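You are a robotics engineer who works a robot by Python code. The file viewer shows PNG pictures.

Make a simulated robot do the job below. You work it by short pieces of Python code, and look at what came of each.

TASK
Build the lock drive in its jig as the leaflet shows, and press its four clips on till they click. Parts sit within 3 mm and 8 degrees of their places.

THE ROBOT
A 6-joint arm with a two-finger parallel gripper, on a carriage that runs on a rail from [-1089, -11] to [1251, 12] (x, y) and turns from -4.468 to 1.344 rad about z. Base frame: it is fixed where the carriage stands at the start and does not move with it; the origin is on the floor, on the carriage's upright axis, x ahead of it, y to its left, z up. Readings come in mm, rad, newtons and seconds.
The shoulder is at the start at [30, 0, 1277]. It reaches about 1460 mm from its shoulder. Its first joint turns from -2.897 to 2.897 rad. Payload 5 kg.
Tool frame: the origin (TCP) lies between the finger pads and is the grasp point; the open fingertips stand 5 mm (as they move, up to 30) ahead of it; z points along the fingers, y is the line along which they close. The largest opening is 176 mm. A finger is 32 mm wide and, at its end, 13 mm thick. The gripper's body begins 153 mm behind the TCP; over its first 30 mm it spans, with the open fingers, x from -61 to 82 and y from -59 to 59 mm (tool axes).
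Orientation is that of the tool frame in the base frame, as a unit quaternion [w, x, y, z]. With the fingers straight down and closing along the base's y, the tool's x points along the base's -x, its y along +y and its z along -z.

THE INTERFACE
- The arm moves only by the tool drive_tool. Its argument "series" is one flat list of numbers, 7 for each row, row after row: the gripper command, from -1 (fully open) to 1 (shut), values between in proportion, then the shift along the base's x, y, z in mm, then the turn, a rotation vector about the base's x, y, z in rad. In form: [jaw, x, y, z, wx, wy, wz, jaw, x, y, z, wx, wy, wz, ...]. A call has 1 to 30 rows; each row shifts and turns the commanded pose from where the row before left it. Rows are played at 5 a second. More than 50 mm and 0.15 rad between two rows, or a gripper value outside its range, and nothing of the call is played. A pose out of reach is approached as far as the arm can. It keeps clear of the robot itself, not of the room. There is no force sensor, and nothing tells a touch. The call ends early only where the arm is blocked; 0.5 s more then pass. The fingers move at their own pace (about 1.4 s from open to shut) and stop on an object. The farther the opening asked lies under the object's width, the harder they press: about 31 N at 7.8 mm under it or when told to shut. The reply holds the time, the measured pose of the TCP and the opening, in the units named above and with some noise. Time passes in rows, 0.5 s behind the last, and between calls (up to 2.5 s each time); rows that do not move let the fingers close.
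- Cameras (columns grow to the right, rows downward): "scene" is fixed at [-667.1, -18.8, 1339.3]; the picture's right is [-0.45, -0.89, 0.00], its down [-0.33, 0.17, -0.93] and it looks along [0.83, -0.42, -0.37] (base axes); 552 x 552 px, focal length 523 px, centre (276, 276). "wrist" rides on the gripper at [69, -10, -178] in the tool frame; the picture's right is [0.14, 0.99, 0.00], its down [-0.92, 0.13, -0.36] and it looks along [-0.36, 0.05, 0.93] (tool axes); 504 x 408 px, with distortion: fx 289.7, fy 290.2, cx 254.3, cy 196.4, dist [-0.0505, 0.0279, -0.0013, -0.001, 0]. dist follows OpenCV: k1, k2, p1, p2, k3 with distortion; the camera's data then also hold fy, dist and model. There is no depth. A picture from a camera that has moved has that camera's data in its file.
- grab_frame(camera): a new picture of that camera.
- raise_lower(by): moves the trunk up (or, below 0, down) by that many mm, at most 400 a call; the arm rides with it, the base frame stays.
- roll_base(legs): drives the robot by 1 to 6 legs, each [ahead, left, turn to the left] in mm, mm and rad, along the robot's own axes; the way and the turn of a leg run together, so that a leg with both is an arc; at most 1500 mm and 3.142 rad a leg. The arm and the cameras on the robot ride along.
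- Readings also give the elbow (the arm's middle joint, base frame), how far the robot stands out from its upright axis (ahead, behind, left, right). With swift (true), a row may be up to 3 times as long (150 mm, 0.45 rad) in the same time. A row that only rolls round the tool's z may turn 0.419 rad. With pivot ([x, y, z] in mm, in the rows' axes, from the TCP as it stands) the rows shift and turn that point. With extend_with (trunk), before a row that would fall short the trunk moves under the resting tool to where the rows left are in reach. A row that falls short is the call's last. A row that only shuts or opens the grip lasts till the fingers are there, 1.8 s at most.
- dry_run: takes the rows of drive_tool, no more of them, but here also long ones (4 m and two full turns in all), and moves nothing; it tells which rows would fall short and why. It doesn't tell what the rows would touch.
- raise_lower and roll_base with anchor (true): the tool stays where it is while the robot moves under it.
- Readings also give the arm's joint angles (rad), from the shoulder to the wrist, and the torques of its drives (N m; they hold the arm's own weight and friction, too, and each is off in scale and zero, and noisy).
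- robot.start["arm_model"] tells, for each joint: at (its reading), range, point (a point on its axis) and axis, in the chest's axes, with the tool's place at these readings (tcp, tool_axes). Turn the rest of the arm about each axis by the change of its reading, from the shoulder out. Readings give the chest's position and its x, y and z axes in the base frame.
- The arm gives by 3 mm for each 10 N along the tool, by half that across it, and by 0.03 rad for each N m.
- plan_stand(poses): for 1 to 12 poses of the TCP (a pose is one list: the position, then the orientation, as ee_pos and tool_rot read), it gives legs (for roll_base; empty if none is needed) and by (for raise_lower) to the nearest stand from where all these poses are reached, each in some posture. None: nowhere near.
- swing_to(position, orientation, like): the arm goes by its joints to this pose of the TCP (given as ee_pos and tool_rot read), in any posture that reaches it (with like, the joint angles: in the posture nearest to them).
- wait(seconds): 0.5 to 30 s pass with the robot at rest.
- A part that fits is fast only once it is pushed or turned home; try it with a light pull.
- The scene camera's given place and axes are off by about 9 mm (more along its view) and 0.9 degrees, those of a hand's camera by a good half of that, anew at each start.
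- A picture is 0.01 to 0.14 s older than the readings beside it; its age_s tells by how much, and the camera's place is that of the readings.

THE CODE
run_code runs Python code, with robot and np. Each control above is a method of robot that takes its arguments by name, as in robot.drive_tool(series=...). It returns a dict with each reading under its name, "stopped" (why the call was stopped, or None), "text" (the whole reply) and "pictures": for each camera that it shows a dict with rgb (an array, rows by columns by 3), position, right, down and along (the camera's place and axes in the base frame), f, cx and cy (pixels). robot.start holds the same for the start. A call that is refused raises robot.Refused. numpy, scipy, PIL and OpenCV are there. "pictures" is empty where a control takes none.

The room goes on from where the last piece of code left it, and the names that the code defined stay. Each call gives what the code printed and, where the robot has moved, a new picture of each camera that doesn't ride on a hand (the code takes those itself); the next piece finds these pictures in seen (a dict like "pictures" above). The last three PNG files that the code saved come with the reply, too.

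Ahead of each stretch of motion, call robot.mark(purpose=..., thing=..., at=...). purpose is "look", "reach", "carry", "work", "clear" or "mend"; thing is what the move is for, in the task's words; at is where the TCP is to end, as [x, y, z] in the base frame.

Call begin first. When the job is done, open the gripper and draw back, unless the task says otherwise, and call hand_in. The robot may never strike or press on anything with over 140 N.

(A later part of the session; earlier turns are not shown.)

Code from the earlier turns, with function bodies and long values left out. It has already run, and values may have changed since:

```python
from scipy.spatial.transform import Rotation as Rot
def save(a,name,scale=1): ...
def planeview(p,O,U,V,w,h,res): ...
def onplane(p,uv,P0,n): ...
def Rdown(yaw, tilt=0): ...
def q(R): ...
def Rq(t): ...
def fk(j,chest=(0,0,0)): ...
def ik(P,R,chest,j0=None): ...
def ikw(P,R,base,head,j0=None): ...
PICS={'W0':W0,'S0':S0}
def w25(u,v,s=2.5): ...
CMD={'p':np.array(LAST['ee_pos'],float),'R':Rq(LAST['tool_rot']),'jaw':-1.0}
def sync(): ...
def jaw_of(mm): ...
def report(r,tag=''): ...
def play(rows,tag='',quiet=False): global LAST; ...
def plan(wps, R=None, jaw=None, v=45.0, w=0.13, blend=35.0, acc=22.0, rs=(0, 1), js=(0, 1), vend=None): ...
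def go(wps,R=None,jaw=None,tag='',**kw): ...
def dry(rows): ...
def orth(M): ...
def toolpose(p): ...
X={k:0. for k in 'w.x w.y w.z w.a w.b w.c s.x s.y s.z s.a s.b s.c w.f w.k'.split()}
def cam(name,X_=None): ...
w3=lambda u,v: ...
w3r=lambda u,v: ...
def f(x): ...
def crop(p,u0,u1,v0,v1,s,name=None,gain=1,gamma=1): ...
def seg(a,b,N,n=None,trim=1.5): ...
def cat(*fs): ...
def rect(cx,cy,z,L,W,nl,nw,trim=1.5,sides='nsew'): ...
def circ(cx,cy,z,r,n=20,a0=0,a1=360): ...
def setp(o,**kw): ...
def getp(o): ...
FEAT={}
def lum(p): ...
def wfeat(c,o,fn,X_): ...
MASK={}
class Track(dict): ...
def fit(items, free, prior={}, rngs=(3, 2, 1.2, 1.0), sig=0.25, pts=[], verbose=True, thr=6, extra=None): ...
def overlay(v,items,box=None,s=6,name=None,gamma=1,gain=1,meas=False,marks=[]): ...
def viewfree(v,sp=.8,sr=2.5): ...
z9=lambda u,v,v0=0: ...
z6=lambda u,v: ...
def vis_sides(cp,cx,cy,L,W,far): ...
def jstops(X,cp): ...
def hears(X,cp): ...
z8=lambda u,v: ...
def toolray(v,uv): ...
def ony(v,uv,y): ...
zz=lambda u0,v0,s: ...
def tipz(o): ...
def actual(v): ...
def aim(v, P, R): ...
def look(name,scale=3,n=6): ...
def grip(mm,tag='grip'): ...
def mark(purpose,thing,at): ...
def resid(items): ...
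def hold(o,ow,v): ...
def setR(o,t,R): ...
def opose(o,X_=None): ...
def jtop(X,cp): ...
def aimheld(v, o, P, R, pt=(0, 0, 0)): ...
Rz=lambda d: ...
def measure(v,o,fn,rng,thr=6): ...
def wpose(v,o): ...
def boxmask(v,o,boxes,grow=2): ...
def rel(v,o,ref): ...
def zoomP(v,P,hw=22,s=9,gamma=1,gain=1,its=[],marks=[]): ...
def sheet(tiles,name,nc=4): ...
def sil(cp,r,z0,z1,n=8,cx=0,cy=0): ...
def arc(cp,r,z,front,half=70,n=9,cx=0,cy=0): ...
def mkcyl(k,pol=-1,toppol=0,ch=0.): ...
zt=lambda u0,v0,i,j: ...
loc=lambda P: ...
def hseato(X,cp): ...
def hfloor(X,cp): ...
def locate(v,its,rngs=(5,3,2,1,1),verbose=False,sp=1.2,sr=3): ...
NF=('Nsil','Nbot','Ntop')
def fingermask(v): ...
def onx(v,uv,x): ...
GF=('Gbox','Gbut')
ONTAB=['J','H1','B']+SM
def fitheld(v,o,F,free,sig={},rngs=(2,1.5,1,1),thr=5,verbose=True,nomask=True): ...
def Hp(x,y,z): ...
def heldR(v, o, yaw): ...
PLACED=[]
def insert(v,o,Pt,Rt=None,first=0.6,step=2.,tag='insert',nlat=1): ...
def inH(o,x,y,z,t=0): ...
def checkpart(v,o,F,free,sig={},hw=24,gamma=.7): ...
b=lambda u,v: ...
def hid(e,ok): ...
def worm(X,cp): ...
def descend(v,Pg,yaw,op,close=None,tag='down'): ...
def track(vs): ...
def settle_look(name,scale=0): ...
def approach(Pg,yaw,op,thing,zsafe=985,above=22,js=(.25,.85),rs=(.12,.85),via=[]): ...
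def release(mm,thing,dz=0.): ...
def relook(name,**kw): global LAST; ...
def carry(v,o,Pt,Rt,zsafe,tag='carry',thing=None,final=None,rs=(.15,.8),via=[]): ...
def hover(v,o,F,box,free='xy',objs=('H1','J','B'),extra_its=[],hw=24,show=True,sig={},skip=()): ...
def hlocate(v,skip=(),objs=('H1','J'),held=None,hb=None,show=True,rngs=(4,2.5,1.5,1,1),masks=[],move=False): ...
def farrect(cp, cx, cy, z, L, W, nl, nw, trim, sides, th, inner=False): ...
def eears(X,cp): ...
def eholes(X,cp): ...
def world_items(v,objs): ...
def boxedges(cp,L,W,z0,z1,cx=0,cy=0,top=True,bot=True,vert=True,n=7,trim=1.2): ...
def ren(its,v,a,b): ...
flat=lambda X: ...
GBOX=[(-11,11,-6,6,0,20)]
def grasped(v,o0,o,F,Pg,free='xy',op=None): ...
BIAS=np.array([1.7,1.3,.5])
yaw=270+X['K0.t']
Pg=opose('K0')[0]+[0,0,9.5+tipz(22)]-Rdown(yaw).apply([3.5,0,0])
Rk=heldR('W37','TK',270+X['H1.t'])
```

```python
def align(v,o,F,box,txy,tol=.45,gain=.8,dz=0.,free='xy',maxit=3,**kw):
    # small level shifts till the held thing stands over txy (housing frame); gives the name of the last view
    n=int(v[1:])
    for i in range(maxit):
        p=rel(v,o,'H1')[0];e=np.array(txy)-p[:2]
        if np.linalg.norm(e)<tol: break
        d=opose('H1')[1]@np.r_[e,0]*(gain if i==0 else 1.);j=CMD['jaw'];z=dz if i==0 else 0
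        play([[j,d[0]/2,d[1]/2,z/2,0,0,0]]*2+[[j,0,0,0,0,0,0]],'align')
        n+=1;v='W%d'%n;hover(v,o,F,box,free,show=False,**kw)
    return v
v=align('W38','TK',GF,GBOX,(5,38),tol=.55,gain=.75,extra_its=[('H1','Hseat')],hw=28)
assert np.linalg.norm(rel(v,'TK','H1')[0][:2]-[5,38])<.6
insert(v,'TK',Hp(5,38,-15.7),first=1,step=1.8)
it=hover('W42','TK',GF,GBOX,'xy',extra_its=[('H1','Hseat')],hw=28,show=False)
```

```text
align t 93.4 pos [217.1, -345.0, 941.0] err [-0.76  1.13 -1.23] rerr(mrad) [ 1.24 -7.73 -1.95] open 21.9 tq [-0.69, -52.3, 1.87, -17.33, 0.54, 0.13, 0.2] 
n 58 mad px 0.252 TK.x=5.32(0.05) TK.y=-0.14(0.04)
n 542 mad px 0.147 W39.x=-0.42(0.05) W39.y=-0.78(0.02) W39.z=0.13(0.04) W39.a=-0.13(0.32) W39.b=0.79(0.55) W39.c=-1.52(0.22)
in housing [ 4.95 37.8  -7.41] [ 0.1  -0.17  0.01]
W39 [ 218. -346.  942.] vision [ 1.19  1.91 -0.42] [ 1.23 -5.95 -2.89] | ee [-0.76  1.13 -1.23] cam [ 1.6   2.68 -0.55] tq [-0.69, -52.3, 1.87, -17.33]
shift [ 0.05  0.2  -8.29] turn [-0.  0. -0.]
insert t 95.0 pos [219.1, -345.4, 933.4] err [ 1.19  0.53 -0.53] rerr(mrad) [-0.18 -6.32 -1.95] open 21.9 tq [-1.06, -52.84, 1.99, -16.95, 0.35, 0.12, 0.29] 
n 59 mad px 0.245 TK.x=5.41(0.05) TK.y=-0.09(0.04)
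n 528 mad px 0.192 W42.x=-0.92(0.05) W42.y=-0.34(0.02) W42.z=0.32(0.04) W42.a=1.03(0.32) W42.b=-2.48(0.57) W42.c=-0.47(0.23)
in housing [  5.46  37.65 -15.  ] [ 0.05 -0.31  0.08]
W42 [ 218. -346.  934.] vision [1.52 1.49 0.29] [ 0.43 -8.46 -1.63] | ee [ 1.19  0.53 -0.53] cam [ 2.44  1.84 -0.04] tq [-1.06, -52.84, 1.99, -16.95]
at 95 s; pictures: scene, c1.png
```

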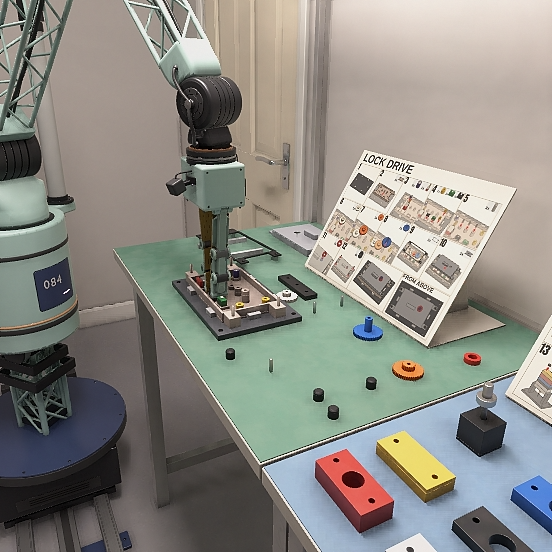

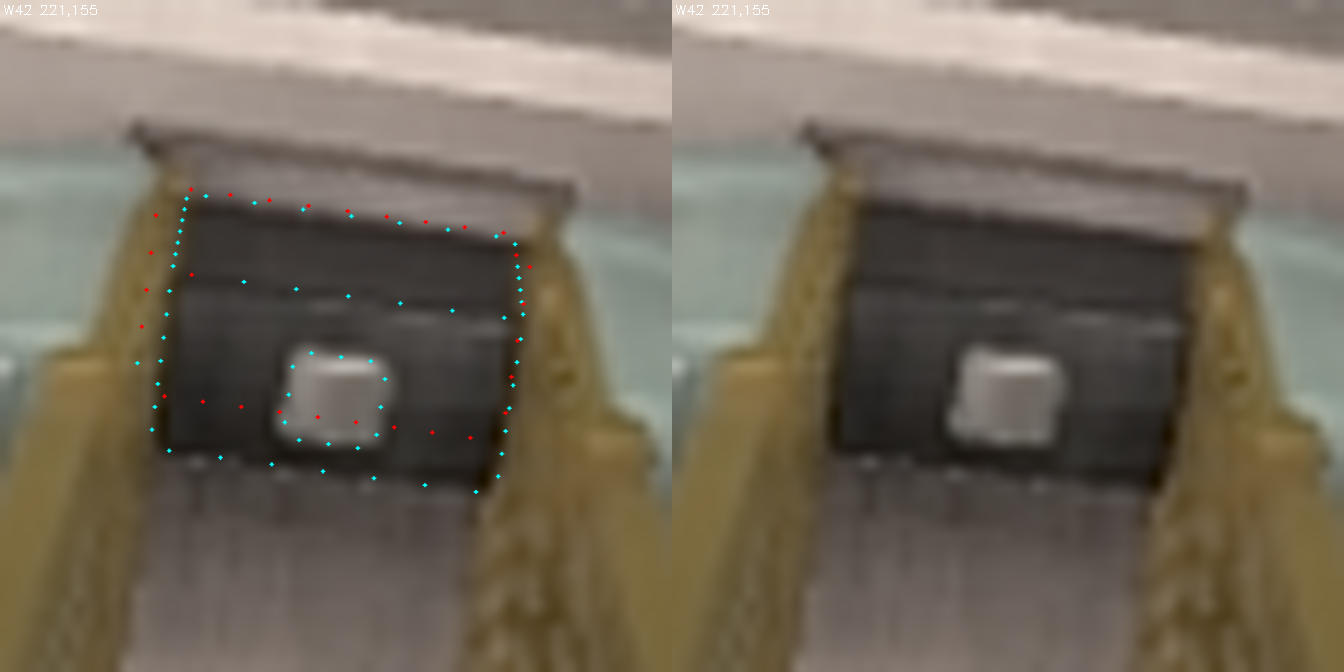

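```python
release(28,'black switch')
inH('K1',5.3,37.8,-15.7);PLACED.append(('K1',GBOX))
t,R=opose('H0');b=zz(145,180,8);c5=cam('W5');d=(c5['position']-t)@R;u=np.r_[d[:2]-[-39,-12],0];u/=np.linalg.norm(u)
print('seam',R.T@(onplane(c5,b(880,523),t+R@(np.array([-39,-12,0])+7.75*u),R@u)-t))
Pg=opose('N1')[0]+[0,0,13.5+tipz(6)]
approach(Pg,270,18,'pin',zsafe=980,above=20)
LAST=robot.wait(seconds=.5)
look('W43',0);it=hlocate('W43',objs=ONTAB,move=True);print(actual('W43')[0]-Pg);track(['W43'])
```

```text
release t 95.8 pos [219.2, -345.4, 933.6] err [ 1.29  0.53 -0.33] rerr(mrad) [-0.18 -6.32 -1.95] open 28.1 tq [-0.76, -53.11, 2.09, -16.82, 0.43, 0.11, 0.26] 
seam [-31.48  -9.92   0.66]
above pin t 98.1 pos [98.4, -501.6, 936.8] err [-0.92  1.85 -4.12] rerr(mrad) [ 2.83 -2.83  2.83] open 18.0 tq [-0.45, -67.12, 1.97, -21.29, 0.44, 0.17, 0.26] 
n 459 mad px 0.137 W43.x=1.00(0.04) W43.y=-0.59(0.05) W43.z=-0.30(0.06) W43.a=-1.32(0.58) W43.b=0.24(0.46) W43.c=-1.09(0.26) H1.x=215.00(0.05) H1.y=-376.75(0.04) H1.t=0.53(0.02)
[-1.19  1.67 16.89]
W43 [  99. -503.  941.] vision [ 0.51  2.97 -2.61] [ 1.99 -2.99  0.88] | ee [-1.02  1.85 -4.22] cam [-0.49  3.56 -2.31] tq [-0.53, -67.25, 2.04, -20.64]
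at 99 s; pictures: scene, o1.png
```

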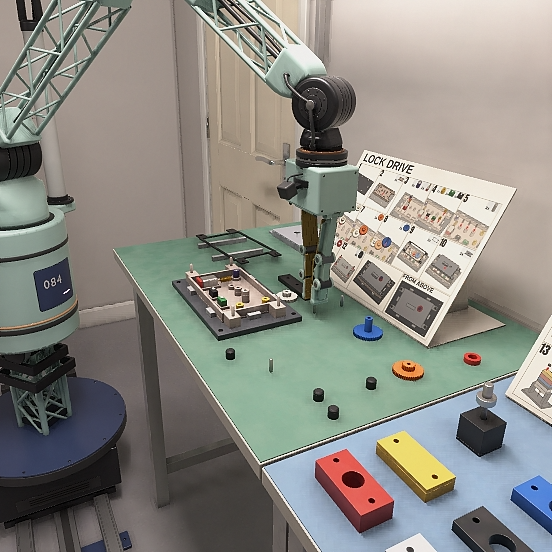

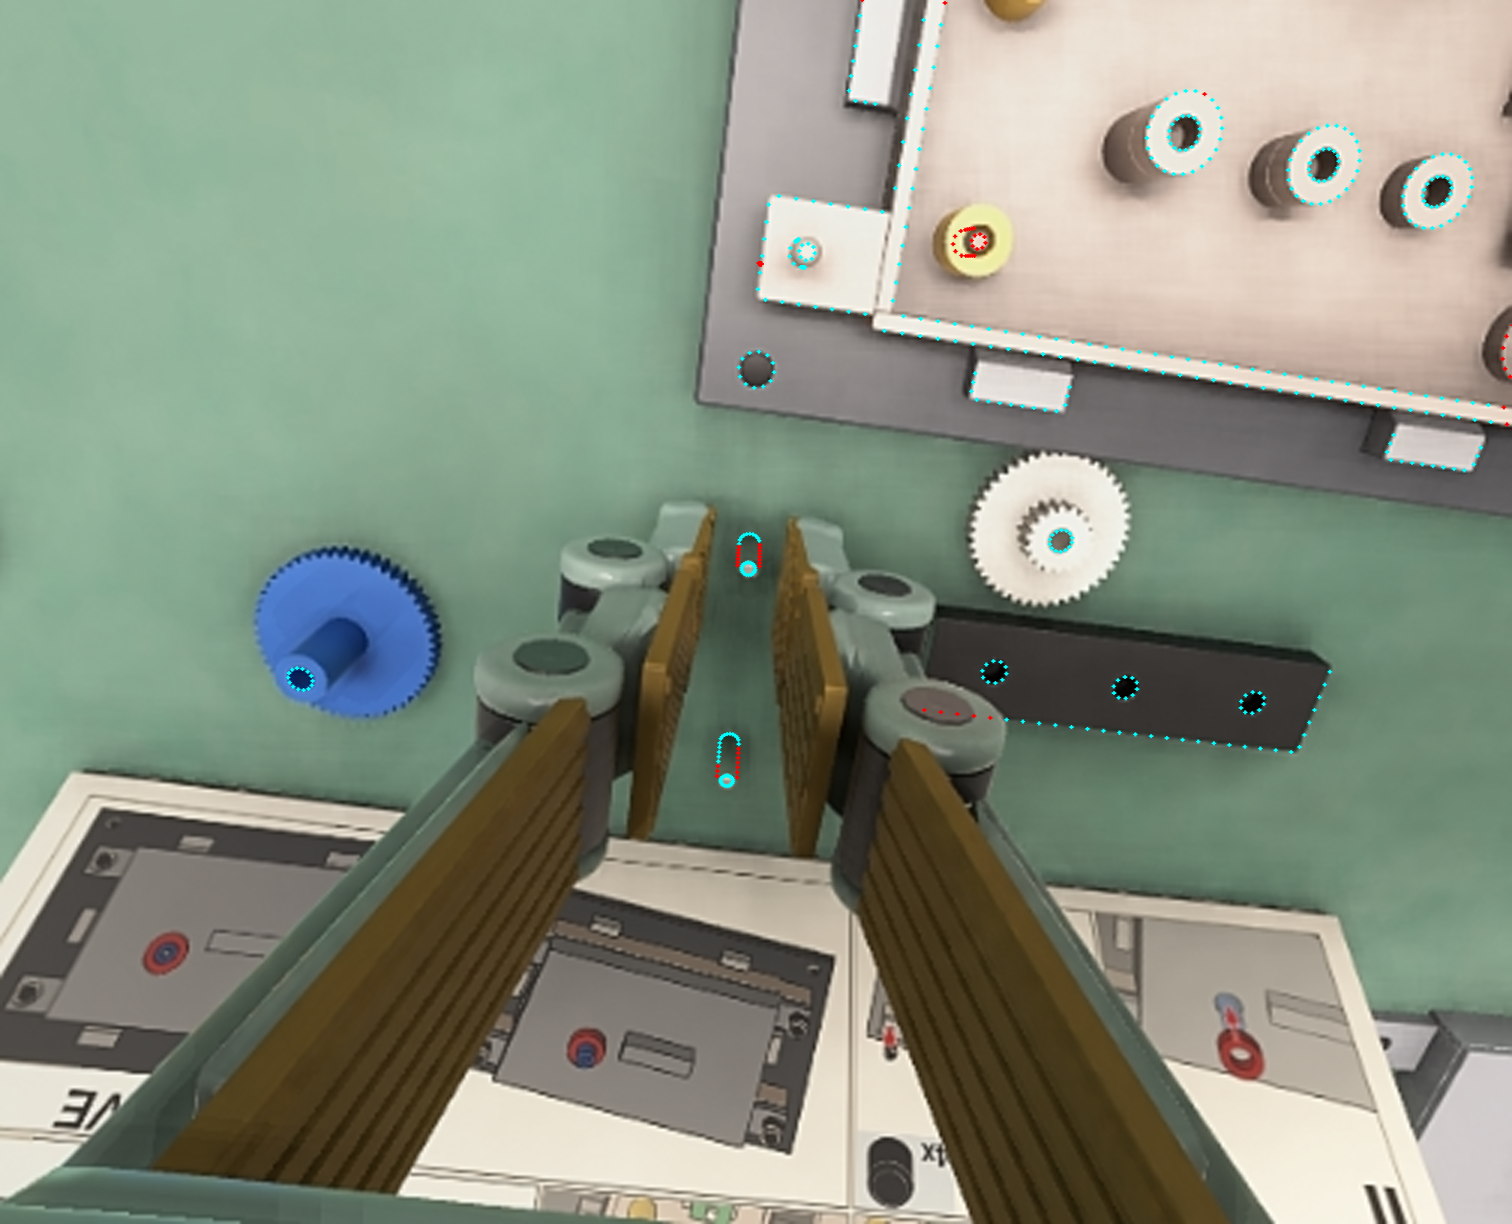

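```python
def descend(v,Pg,yaw,op,close=None,tag='down'):
    _,R=aim(v,Pg,Rdown(yaw));e=cam(v)['t']-PICS[v]['cmd'][0]
    R=Rot.from_rotvec(.5*(R*CMD['R'].inv()).as_rotvec())*CMD['R'] if np.linalg.norm((R*CMD['R'].inv()).as_rotvec())<.015 else R
    P=np.array(Pg,float)-np.r_[(BIAS[:2]+e[:2])/2,-.3];d=CMD['p'][2]-P[2]
    rows=plan([P+[0,0,d*.45],P],R,jaw_of(op),v=12,acc=6,rs=(0,.55),js=(0,.55),blend=8)
    if close is not None: rows=np.r_[rows,[[jaw_of(op),0,0,0,0,0,0]],[[jaw_of(close),0,0,0,0,0,0]]]
    return play(rows,tag)
def intool(v,o):
    c=cam(v);return c['Rt'].T@(opose(o)[0]-c['t'])
descend('W43',Pg,270,15)
look('W44',0);it=hlocate('W44',objs=ONTAB,show=False);print('pin in tool',intool('W44','N1'));track(['W44'])
sheet([zoomP('W44',opose('N1')[0]+[0,0,10],18,20,its=[('W44','N1',f) for f in NF],gamma=.7),zoomP('W44',opose('N1')[0]+[0,0,10],18,20,gamma=.7)],'c1.png',2)
```

```text
down t 99.6 pos [100.5, -502.8, 921.2] err [ 0.59  1.48 -0.52] rerr(mrad) [ 3.82 -4.32  3.27] open 15.3 tq [-0.31, -67.86, 2.21, -20.17, 0.45, 0.02, 0.21] 
n 430 mad px 0.140 W44.x=1.34(0.02) W44.y=-0.18(0.02) W44.z=0.51(0.04) W44.a=-0.46(0.42) W44.b=0.56(0.36) W44.c=-0.84(0.16)
pin in tool [-0.95 -0.54 41.83]
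W44 [ 100. -504.  922.] vision [ 1.48  2.95 -0.2 ] [ 4.07 -5.48  1.45] | ee [ 0.59  1.48 -0.52] cam [ 0.14  3.13 -0.71] tq [-0.31, -67.86, 2.21, -20.17]
at 100 s; pictures: scene, c1.png
```

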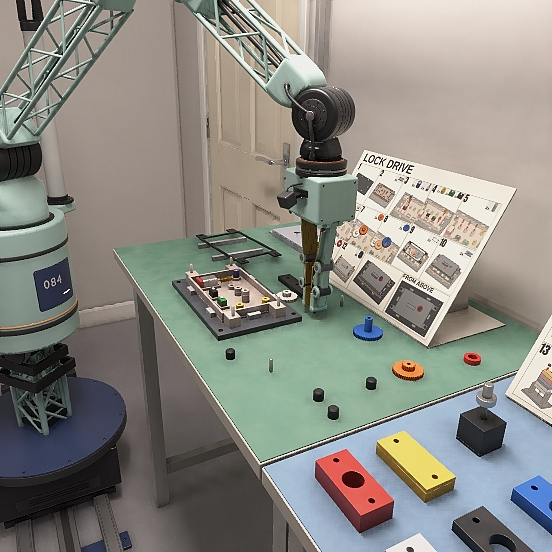

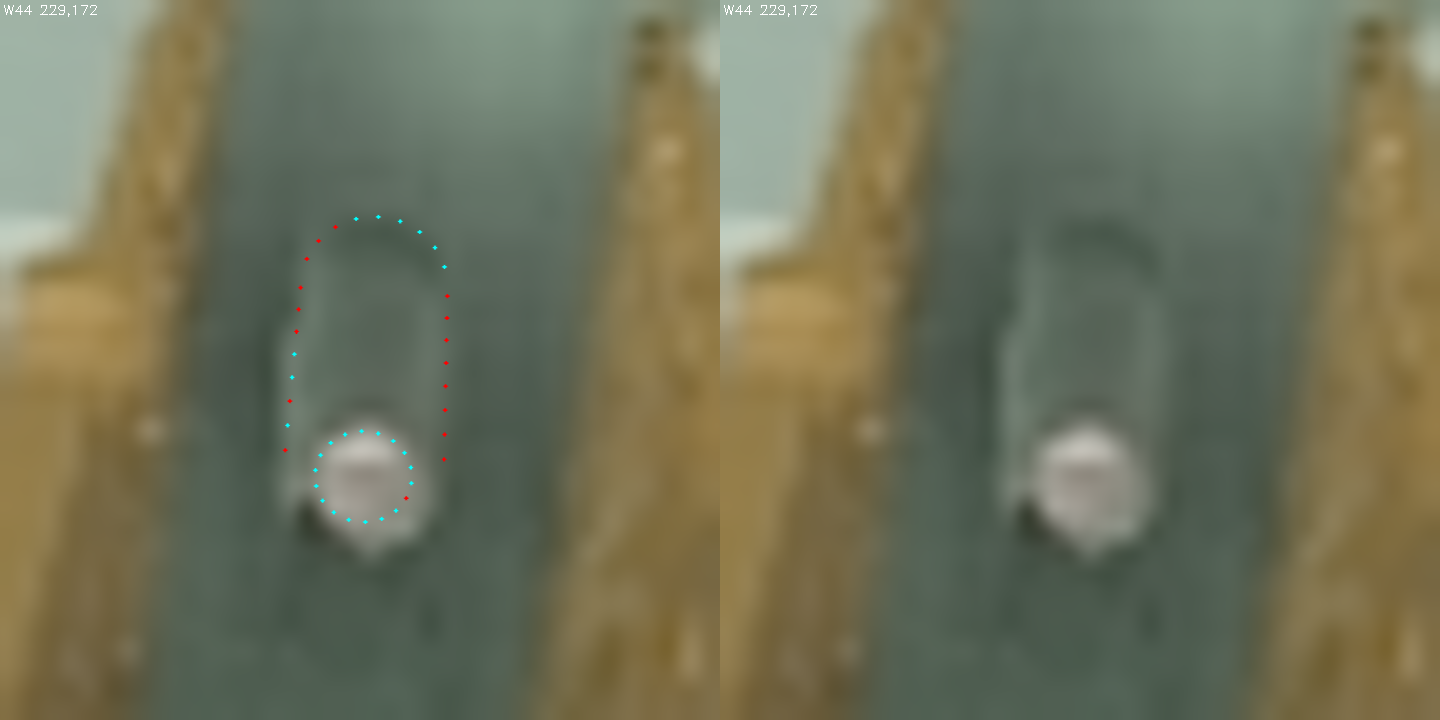

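```python
def closepin(v,o0):
    p=intool(v,o0);d=cam(v)['Rt']@np.array([0,(p[1]+.12)*.9,0])
    play([[jaw_of(11),d[0],d[1],0,0,0,0],[jaw_of(7.5),0,0,0,0,0,0],[1,0,0,0,0,0,0]],'grip')
closepin('W44','N1')
FEAT['Nbot0']=(lambda X,cp:arc(cp,X['N.r'],1.,True,55,7),0)
grasped('W45','N1','TN',('Ntop',),Pg,'xy')
sheet([zoomP('W45',opose('N1')[0]+[0,0,10],18,20,its=[('W45','TN',f) for f in NF],gamma=.7),zoomP('W45',opose('N1')[0]+[0,0,10],18,20,gamma=.7)],'c1.png',2)
```

```text
grip t 101.0 pos [100.4, -503.1, 921.0] err [ 0.87  1.18 -0.72] rerr(mrad) [-0.42 -2.91  0.44] open 5.7 tq [-0.5, -66.66, 1.67, -20.62, 0.37, 0.04, 0.27] 
n 395 mad px 0.149 W45.x=0.58(0.02) W45.y=-0.21(0.02) W45.z=0.67(0.05) W45.a=-0.04(0.43) W45.b=0.84(0.36) W45.c=-0.69(0.16)
grasp err [ 0.2   0.54 -0.09]
{'x': np.float64(-0.45), 'y': np.float64(-0.23), 'z': np.float64(41.64), 'a': np.float64(0.05), 'b': np.float64(-0.12), 't': np.float64(-89.73)}
n 12 mad px 0.163 TN.x=-1.26(0.11) TN.y=-1.10(0.10)
at 101 s; pictures: scene, c2.png, c1.png
```

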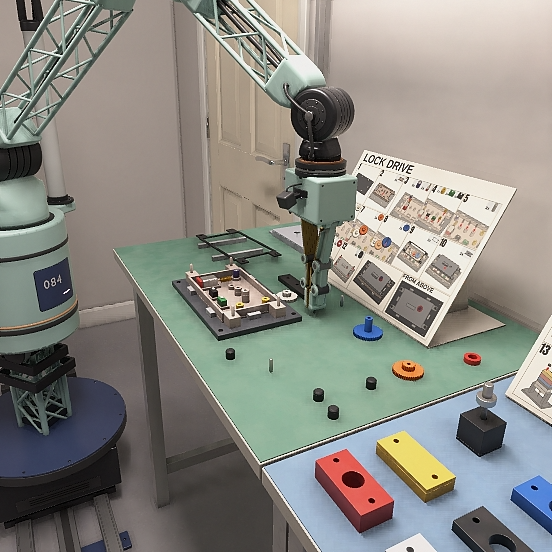

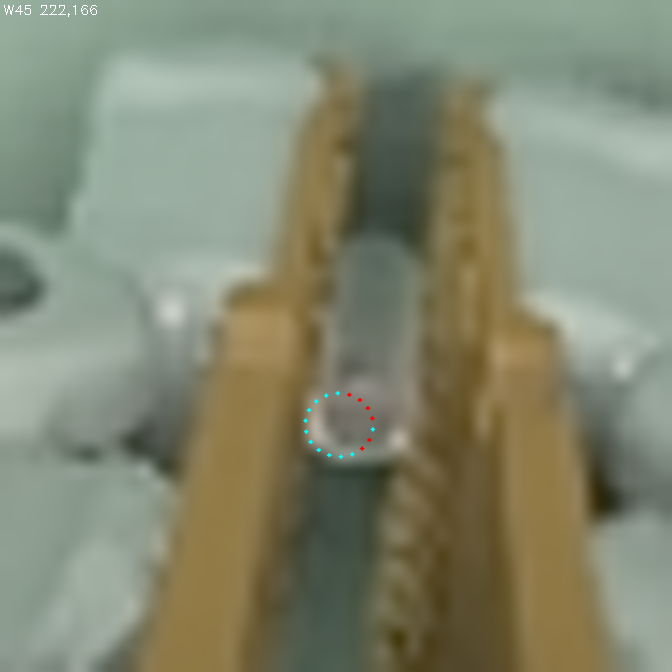

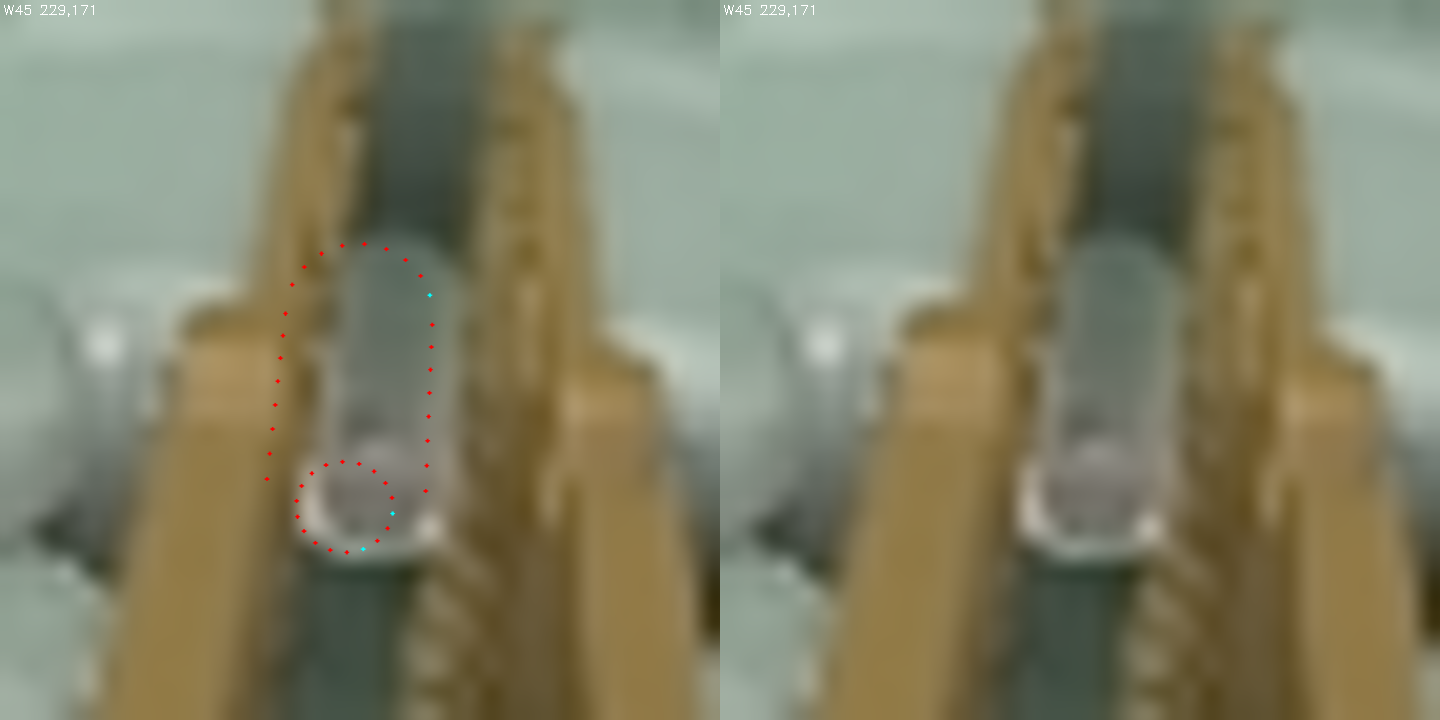

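```python
FEAT['Nbot0']=(lambda X,cp:arc(cp,X['N.r'],1.,True,35,7),0)
FEAT['Nback0']=(lambda X,cp:arc(cp,X['N.r'],X['N.h']-1.,False,35,7),0)
NH=('Nbot0','Nback0');NBOX=[(-3,3,-3,3,0,23)]
def pinheld(v,o0):
    hold('TN',o0,v);X['TN.y']=-.12;X['TN.a']=0;print('before',getp('TN'))
    fitheld(v,'TN',NH,'xb',dict(b=5),rngs=(1.5,1,1))
    keep=MASK[v];MASK[v]=keep&False;P=wpose(v,'TN')[0]+[0,0,10]
    sheet([zoomP(v,P,18,20,its=[(v,'TN',f) for f in NH+('Nsil',)],gamma=.7),zoomP(v,P,18,20,gamma=.7)],'c2.png',2);MASK[v]=keep
pinheld('W45','N1')
assert abs(X['TN.b'])<3
carry('W45','TN',Hp(30,-12,-7.75+4),heldR('W45','TN',270),942,thing='pin',final=-12)
LAST=robot.wait(seconds=.5)
it=hover('W46','TN',NH,NBOX,'xb',extra_its=[('H1','Hbh'),('H1','HbR')],hw=18,sig=dict(b=1))
```

```text
before {'x': np.float64(-0.45), 'y': -0.12, 'z': np.float64(41.64), 'a': 0, 'b': np.float64(-0.12), 't': np.float64(-89.73)}
n 14 mad px 0.133 TN.x=-0.76(0.12) TN.b=-0.21(0.41)
carry t 103.5 pos [244.1, -388.2, 948.6] err [0.57 0.66 0.09] rerr(mrad) [ 1.71 -4.41 -3.  ] open 5.7 tq [-1.18, -52.21, 1.84, -16.71, 0.39, -0.04, 0.28] 
n 14 mad px 0.184 TN.x=-0.74(0.09) TN.b=1.77(0.44)
n 684 mad px 0.165 W46.x=0.66(0.04) W46.y=0.11(0.02) W46.z=-0.51(0.04) W46.a=0.03(0.40) W46.b=-1.19(0.44) W46.c=0.56(0.14)
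in housing [ 30.11 -11.33  -3.61] [-1.83 -0.03 -0.5 ]
W46 [ 244. -389.  949.] vision [1.77 1.84 0.64] [ 2.12 -3.84 -7.16] | ee [0.57 0.66 0.19] cam [1.1  1.73 1.15] tq [-0.47, -51.74, 1.79, -17.19]
at 104 s; pictures: scene, c2.png, o1.png, c1.png
```

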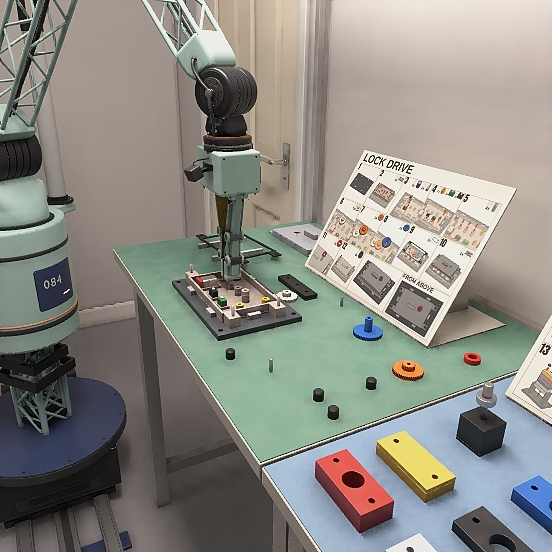

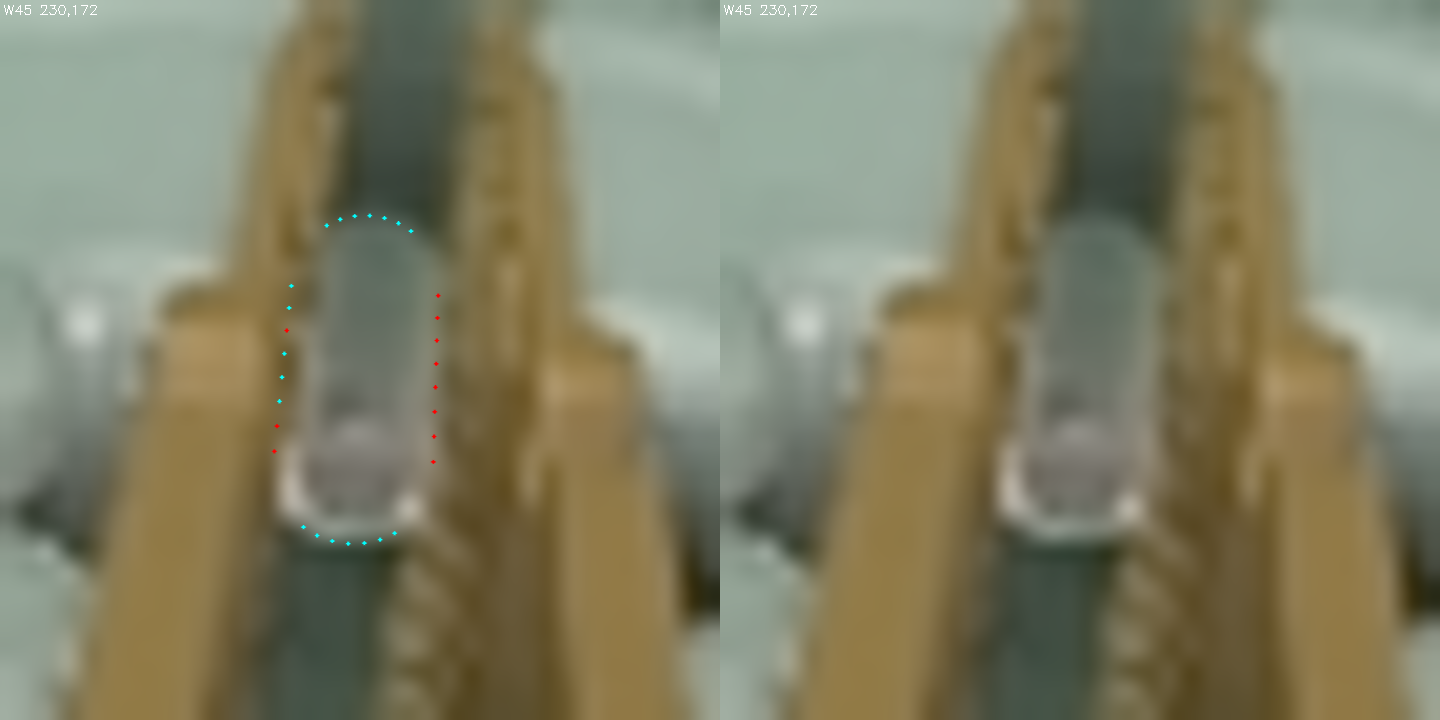

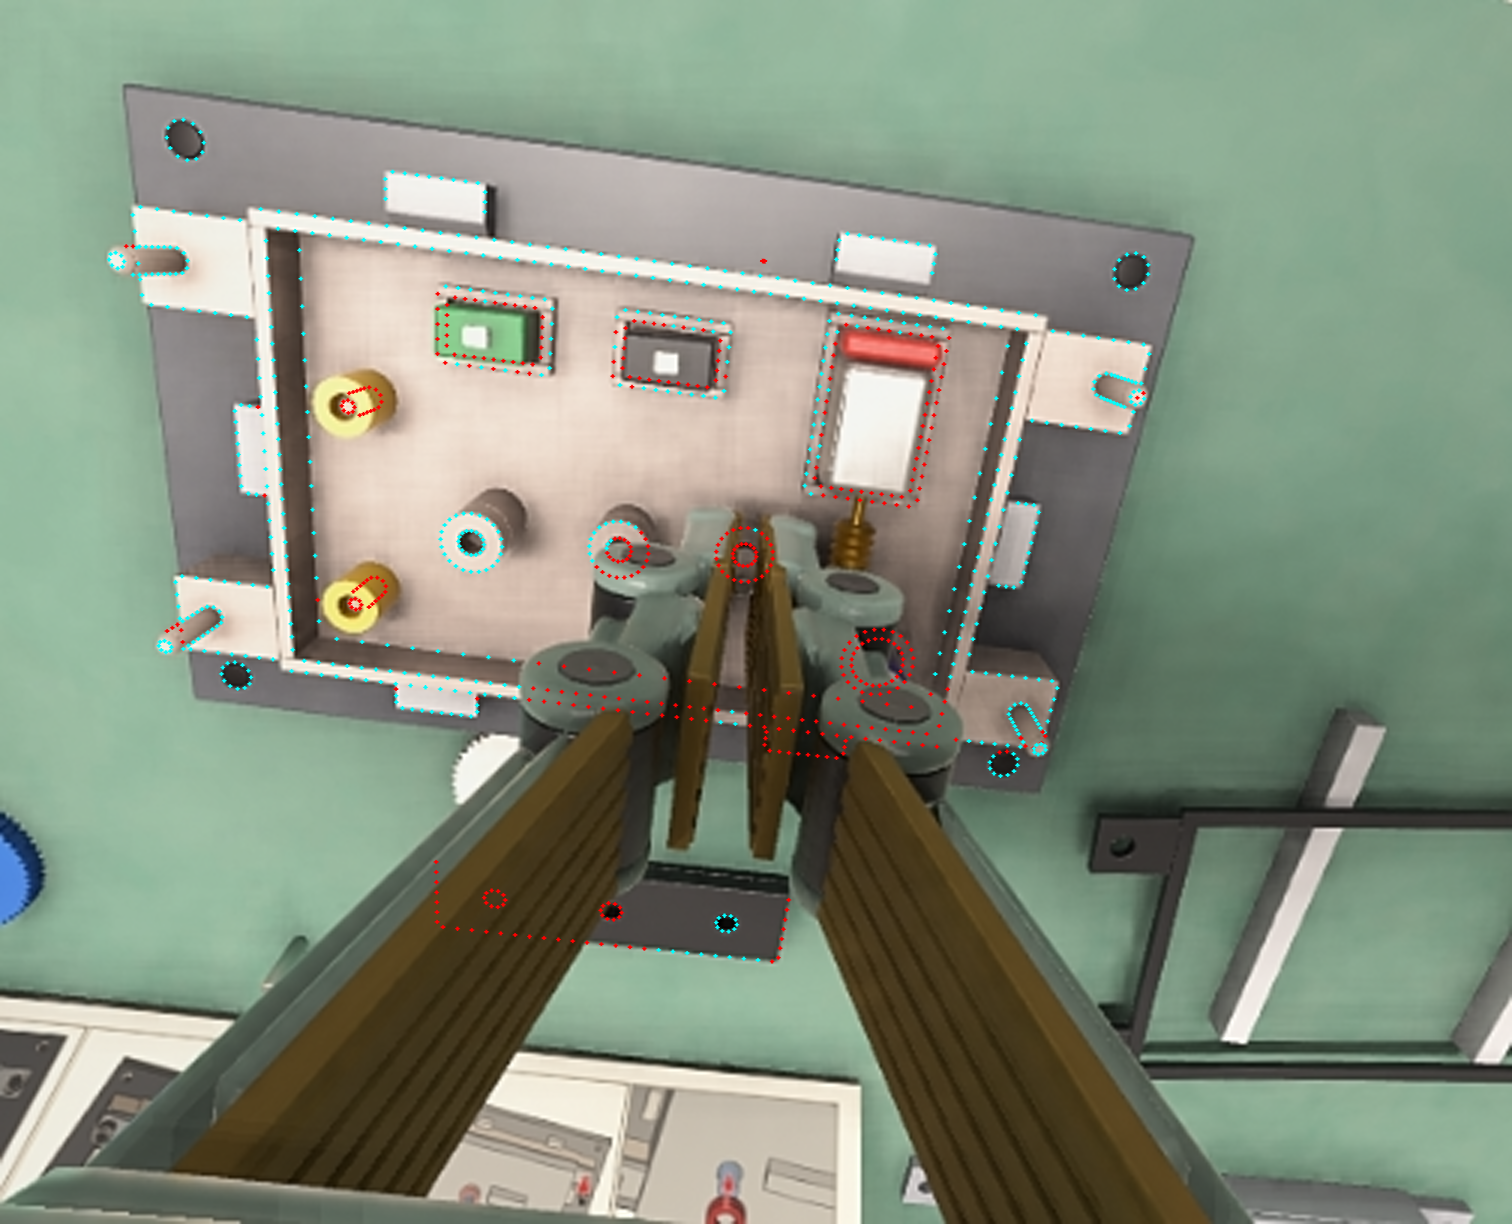

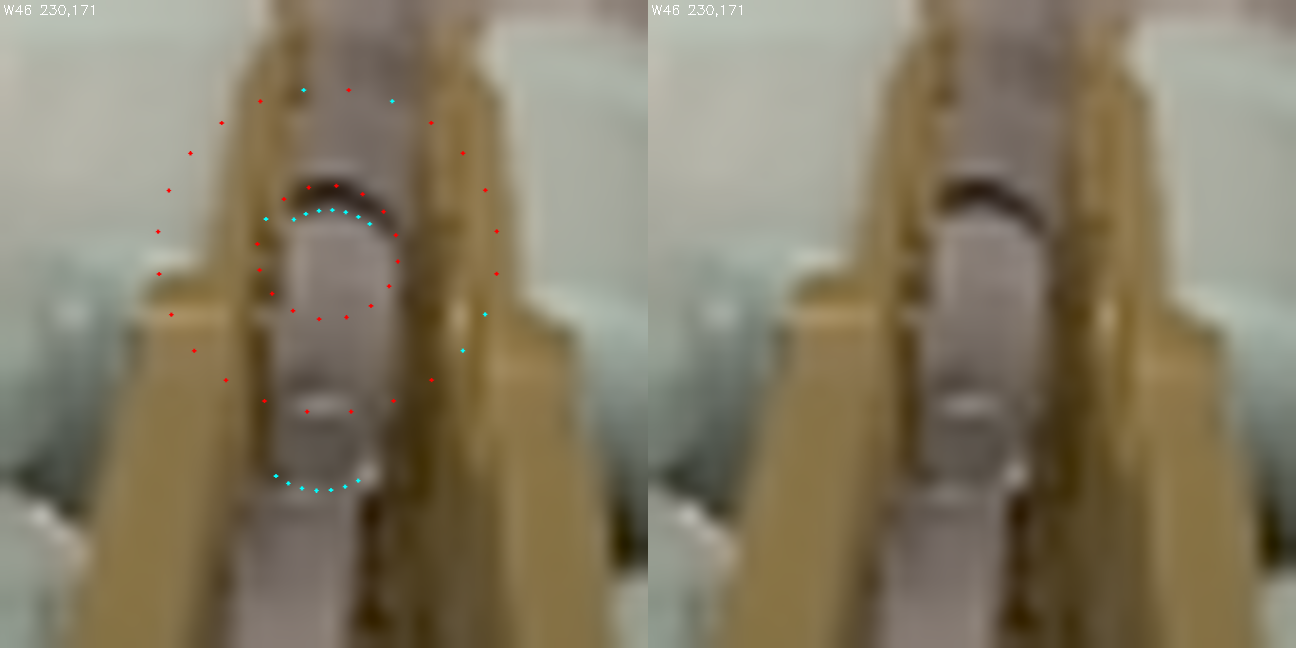

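```python
X['TN.b']=-.2;fitheld('W46','TN',('Nbot0',),'x');print(rel('W46','TN','H1'))
insert('W46','TN',Hp(30,-12,-15.6),first=1.2,step=1.8,nlat=2)
it=hover('W47','TN',('Nback0',),NBOX,'x',extra_its=[('H1','Hbh'),('H1','HbR')],hw=18,sig=dict(x=.1),show=False)
```

```text
n 7 mad px 0.049 TN.x=-0.72(0.09)
(array([ 30.11, -11.31,  -3.61]), array([ 0.14, -0.05, -0.5 ]))
shift [ -0.1   -0.69 -11.99] turn [-0. -0.  0.]
insert t 106.0 pos [245.2, -388.6, 936.5] err [ 1.77  0.95 -0.02] rerr(mrad) [ 0.29 -3.   -5.83] open 5.7 tq [-0.78, -51.75, 1.94, -16.82, 0.16, 0.25, 0.29] 
n 7 mad px 0.052 TN.x=-0.74(0.08)
n 669 mad px 0.190 W47.x=-0.39(0.03) W47.y=-0.58(0.02) W47.z=0.64(0.03) W47.a=-1.11(0.38) W47.b=0.01(0.42) W47.c=-1.34(0.13)
in housing [ 30.01 -11.81 -15.2 ] [ 0.04 -0.04 -0.6 ]
W47 [ 243. -390.  937.] vision [1.79 2.12 1.04] [ 0.29 -3.61 -8.88] | ee [ 1.77  0.95 -0.02] cam [2.19 2.7  0.4 ] tq [-0.78, -51.75, 1.94, -16.82]
at 106 s; pictures: scene, c1.png
```

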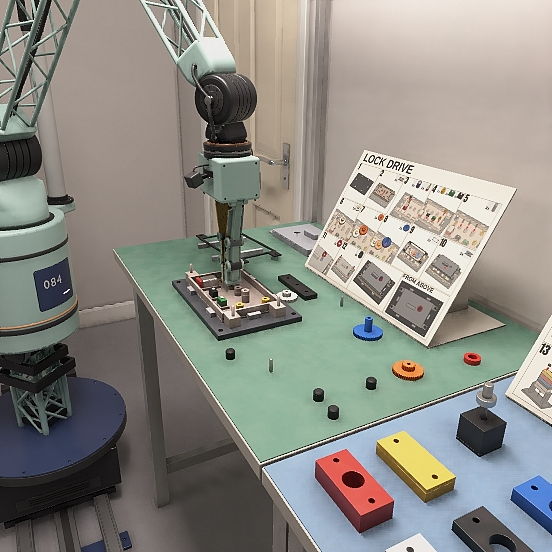

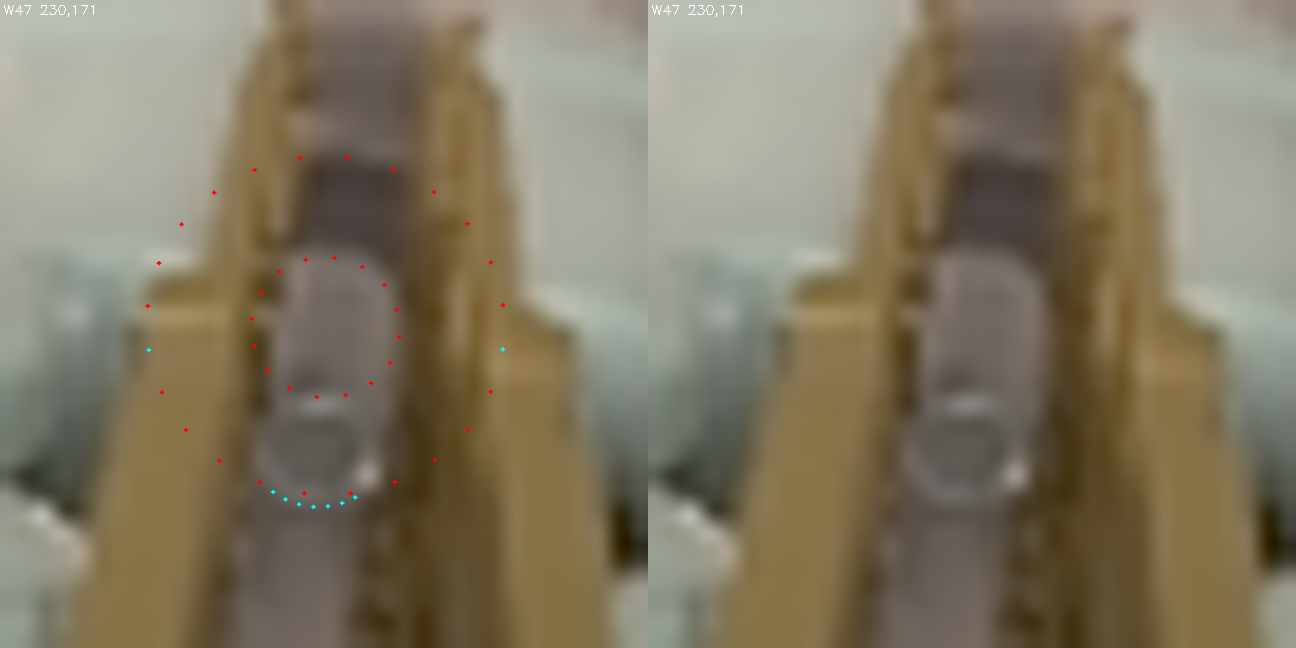

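```python
play([[CMD['jaw'],0,0,-1.2,0,0,0]],'home')
release(15,'pin')
look('W48',0);it=hlocate('W48',objs=('H1','J','B'),show=False,move=True)
inH('N4',30,-12,-16);a=checkpart('W48','N4',('Ntop','Nback0'),'xy',dict(x=1,y=1));save(a,'c2.png')
PLACED.append(('N4',NBOX))
Pg=opose('N2')[0]+[0,0,13.5+tipz(6)]
approach(Pg,270,18,'pin',zsafe=980,above=21)
LAST=robot.wait(seconds=.5)
look('W49',0);it=hlocate('W49',objs=ONTAB);print(actual('W49')[0]-Pg);track(['W49'])
```

```text
home t 106.4 pos [245.1, -388.7, 936.0] err [1.67 0.85 0.68] rerr(mrad) [ 0.29 -3.   -5.83] open 5.7 tq [-0.67, -50.28, 2.03, -16.08, 0.41, 0.12, 0.25] 
release t 107.2 pos [244.1, -388.1, 935.7] err [0.67 1.45 0.38] rerr(mrad) [ 0.3  -2.99  2.66] open 14.8 tq [-0.65, -53.24, 1.95, -16.58, 0.35, 0.09, 0.29] 
n 669 mad px 0.179 W48.x=0.29(0.04) W48.y=-0.34(0.04) W48.z=0.02(0.03) W48.a=-0.17(0.40) W48.b=-0.28(0.43) W48.c=0.84(0.24) H1.x=215.05(0.03) H1.y=-376.58(0.03) H1.t=0.65(0.02)
n 19 mad px 0.651 N4.x=245.03(0.11) N4.y=-388.22(0.08)
in housing [ 29.85 -11.97 -16.  ] [0. 0. 0.]
above pin t 109.8 pos [102.5, -568.3, 945.3] err [0.42 0.25 3.38] rerr(mrad) [ 1.41 -4.24 -4.24] open 18.0 tq [-0.36, -69.73, 1.94, -21.24, 0.45, -0.01, 0.25] 
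n 200 mad px 0.161 W49.x=-0.31(0.06) W49.y=0.06(0.08) W49.z=1.00(0.10) W49.a=-0.09(1.36) W49.b=1.38(0.62) W49.c=0.11(0.23)
[ 0.96  0.05 23.83]
W49 [ 102. -569.  942.] vision [2.66 1.35 3.33] [-0.06 -4.61 -6.33] | ee [0.42 0.25 3.38] cam [2.96 1.29 2.34] tq [-0.89, -69.2, 2.21, -21.27]
at 110 s; pictures: scene, c2.png, o1.png
```

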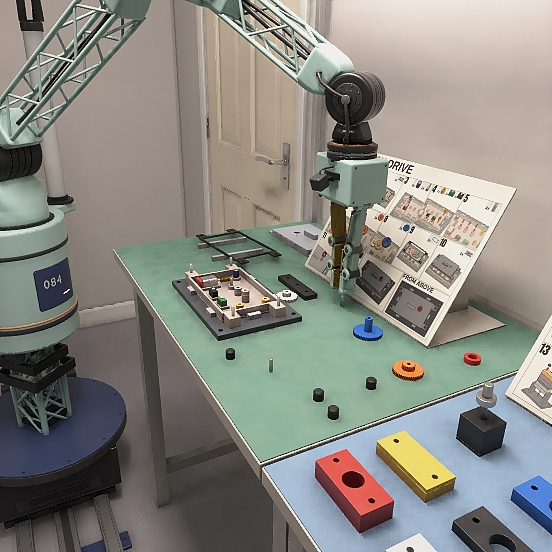

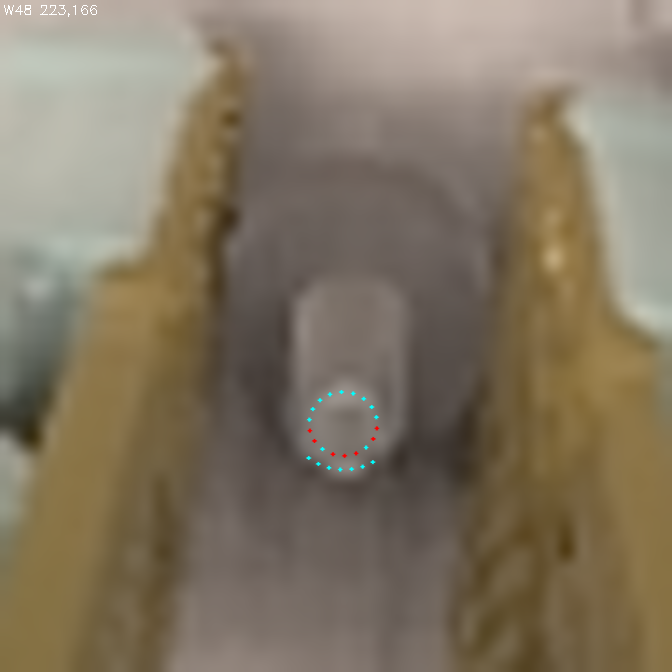

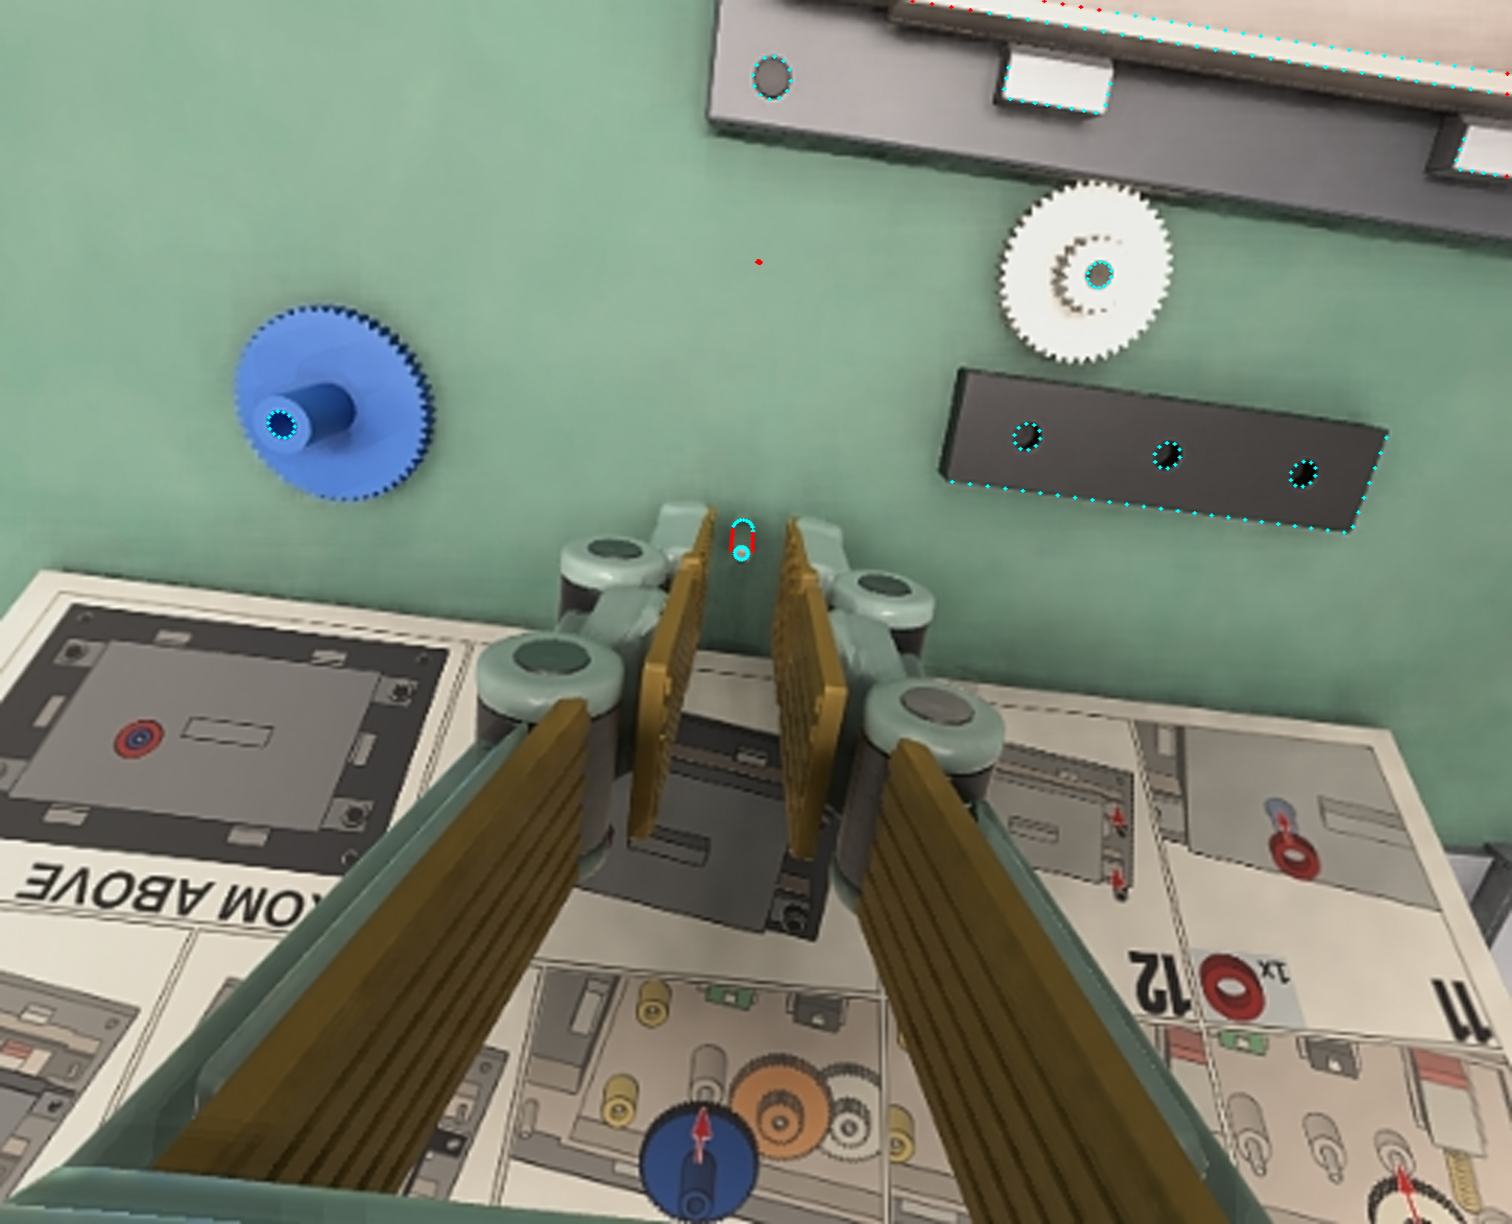

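```python
def takepin(v0,v1,v2,o0):
    descend(v0,Pg,270,15)
    look(v1,0);hlocate(v1,objs=ONTAB,show=False);p=intool(v1,o0);print('pin in tool',p)
    assert abs(p[1])<2.5
    closepin(v1,o0)
    look(v2,0);ONTAB.remove(o0);hlocate(v2,objs=ONTAB,show=False)
    assert 4.5<LAST['opening']<6.8
    pinheld(v2,o0)
    assert abs(X['TN.b'])<3
takepin('W49','W50','W51','N2')
carry('W51','TN',Hp(-3,-12,.8+4),heldR('W51','TN',270),945,thing='pin',final=-12)
LAST=robot.wait(seconds=.5)
it=hover('W52','TN',('Nbot0',),NBOX,'x',extra_its=[('H1','Hbh'),('H1','HbR')],hw=18,sig=dict(x=.3),show=False)
```

```text
down t 111.4 pos [102.0, -567.4, 923.9] err [0.4  1.17 2.18] rerr(mrad) [ 1.4  -9.37 -0.34] open 14.8 tq [-0.97, -68.69, 2.33, -20.92, 0.47, 0.06, 0.25] 
n 167 mad px 0.147 W50.x=2.19(0.05) W50.y=0.21(0.06) W50.z=-0.04(0.10) W50.a=-0.99(1.63) W50.b=1.04(0.56) W50.c=0.32(0.24)
pin in tool [-0.73 -0.47 43.39]
grip t 112.6 pos [102.0, -567.5, 923.5] err [0.72 1.07 1.78] rerr(mrad) [ 1.4  -6.54 -0.34] open 5.6 tq [-0.92, -69.98, 2.05, -21.26, 0.41, 0.03, 0.3] 
n 141 mad px 0.171 W51.x=2.27(0.06) W51.y=0.08(0.06) W51.z=-0.16(0.11) W51.a=-1.22(1.75) W51.b=0.99(0.62) W51.c=0.42(0.26)
before {'x': np.float64(-0.58), 'y': -0.12, 'z': np.float64(42.86), 'a': 0, 'b': np.float64(-0.02), 't': np.float64(-90.12)}
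n 14 mad px 0.057 TN.x=-0.74(0.15) TN.b=-0.70(0.49)
carry t 115.1 pos [210.8, -386.7, 956.6] err [ 0.2   1.95 -1.67] rerr(mrad) [ 1.89 -4.38  2.66] open 5.6 tq [-1.05, -53.54, 1.79, -18.08, 0.44, 0.08, 0.33] 
n 7 mad px 0.338 TN.x=-0.74(0.09)
n 640 mad px 0.171 W52.x=0.99(0.04) W52.y=-0.69(0.03) W52.z=0.76(0.03) W52.a=0.11(0.45) W52.b=0.21(0.49) W52.c=0.73(0.15)
in housing [ -3.63 -10.67   3.64] [ 0.17 -0.02 -0.64]
W52 [ 211. -389.  958.] vision [ 1.04  2.5  -0.65] [ 2.45 -3.42 -0.62] | ee [ 0.1   1.85 -1.67] cam [ 0.05  3.2  -1.41] tq [-0.29, -54.17, 2.15, -18.07]
at 116 s; pictures: scene, c2.png, c1.png
```

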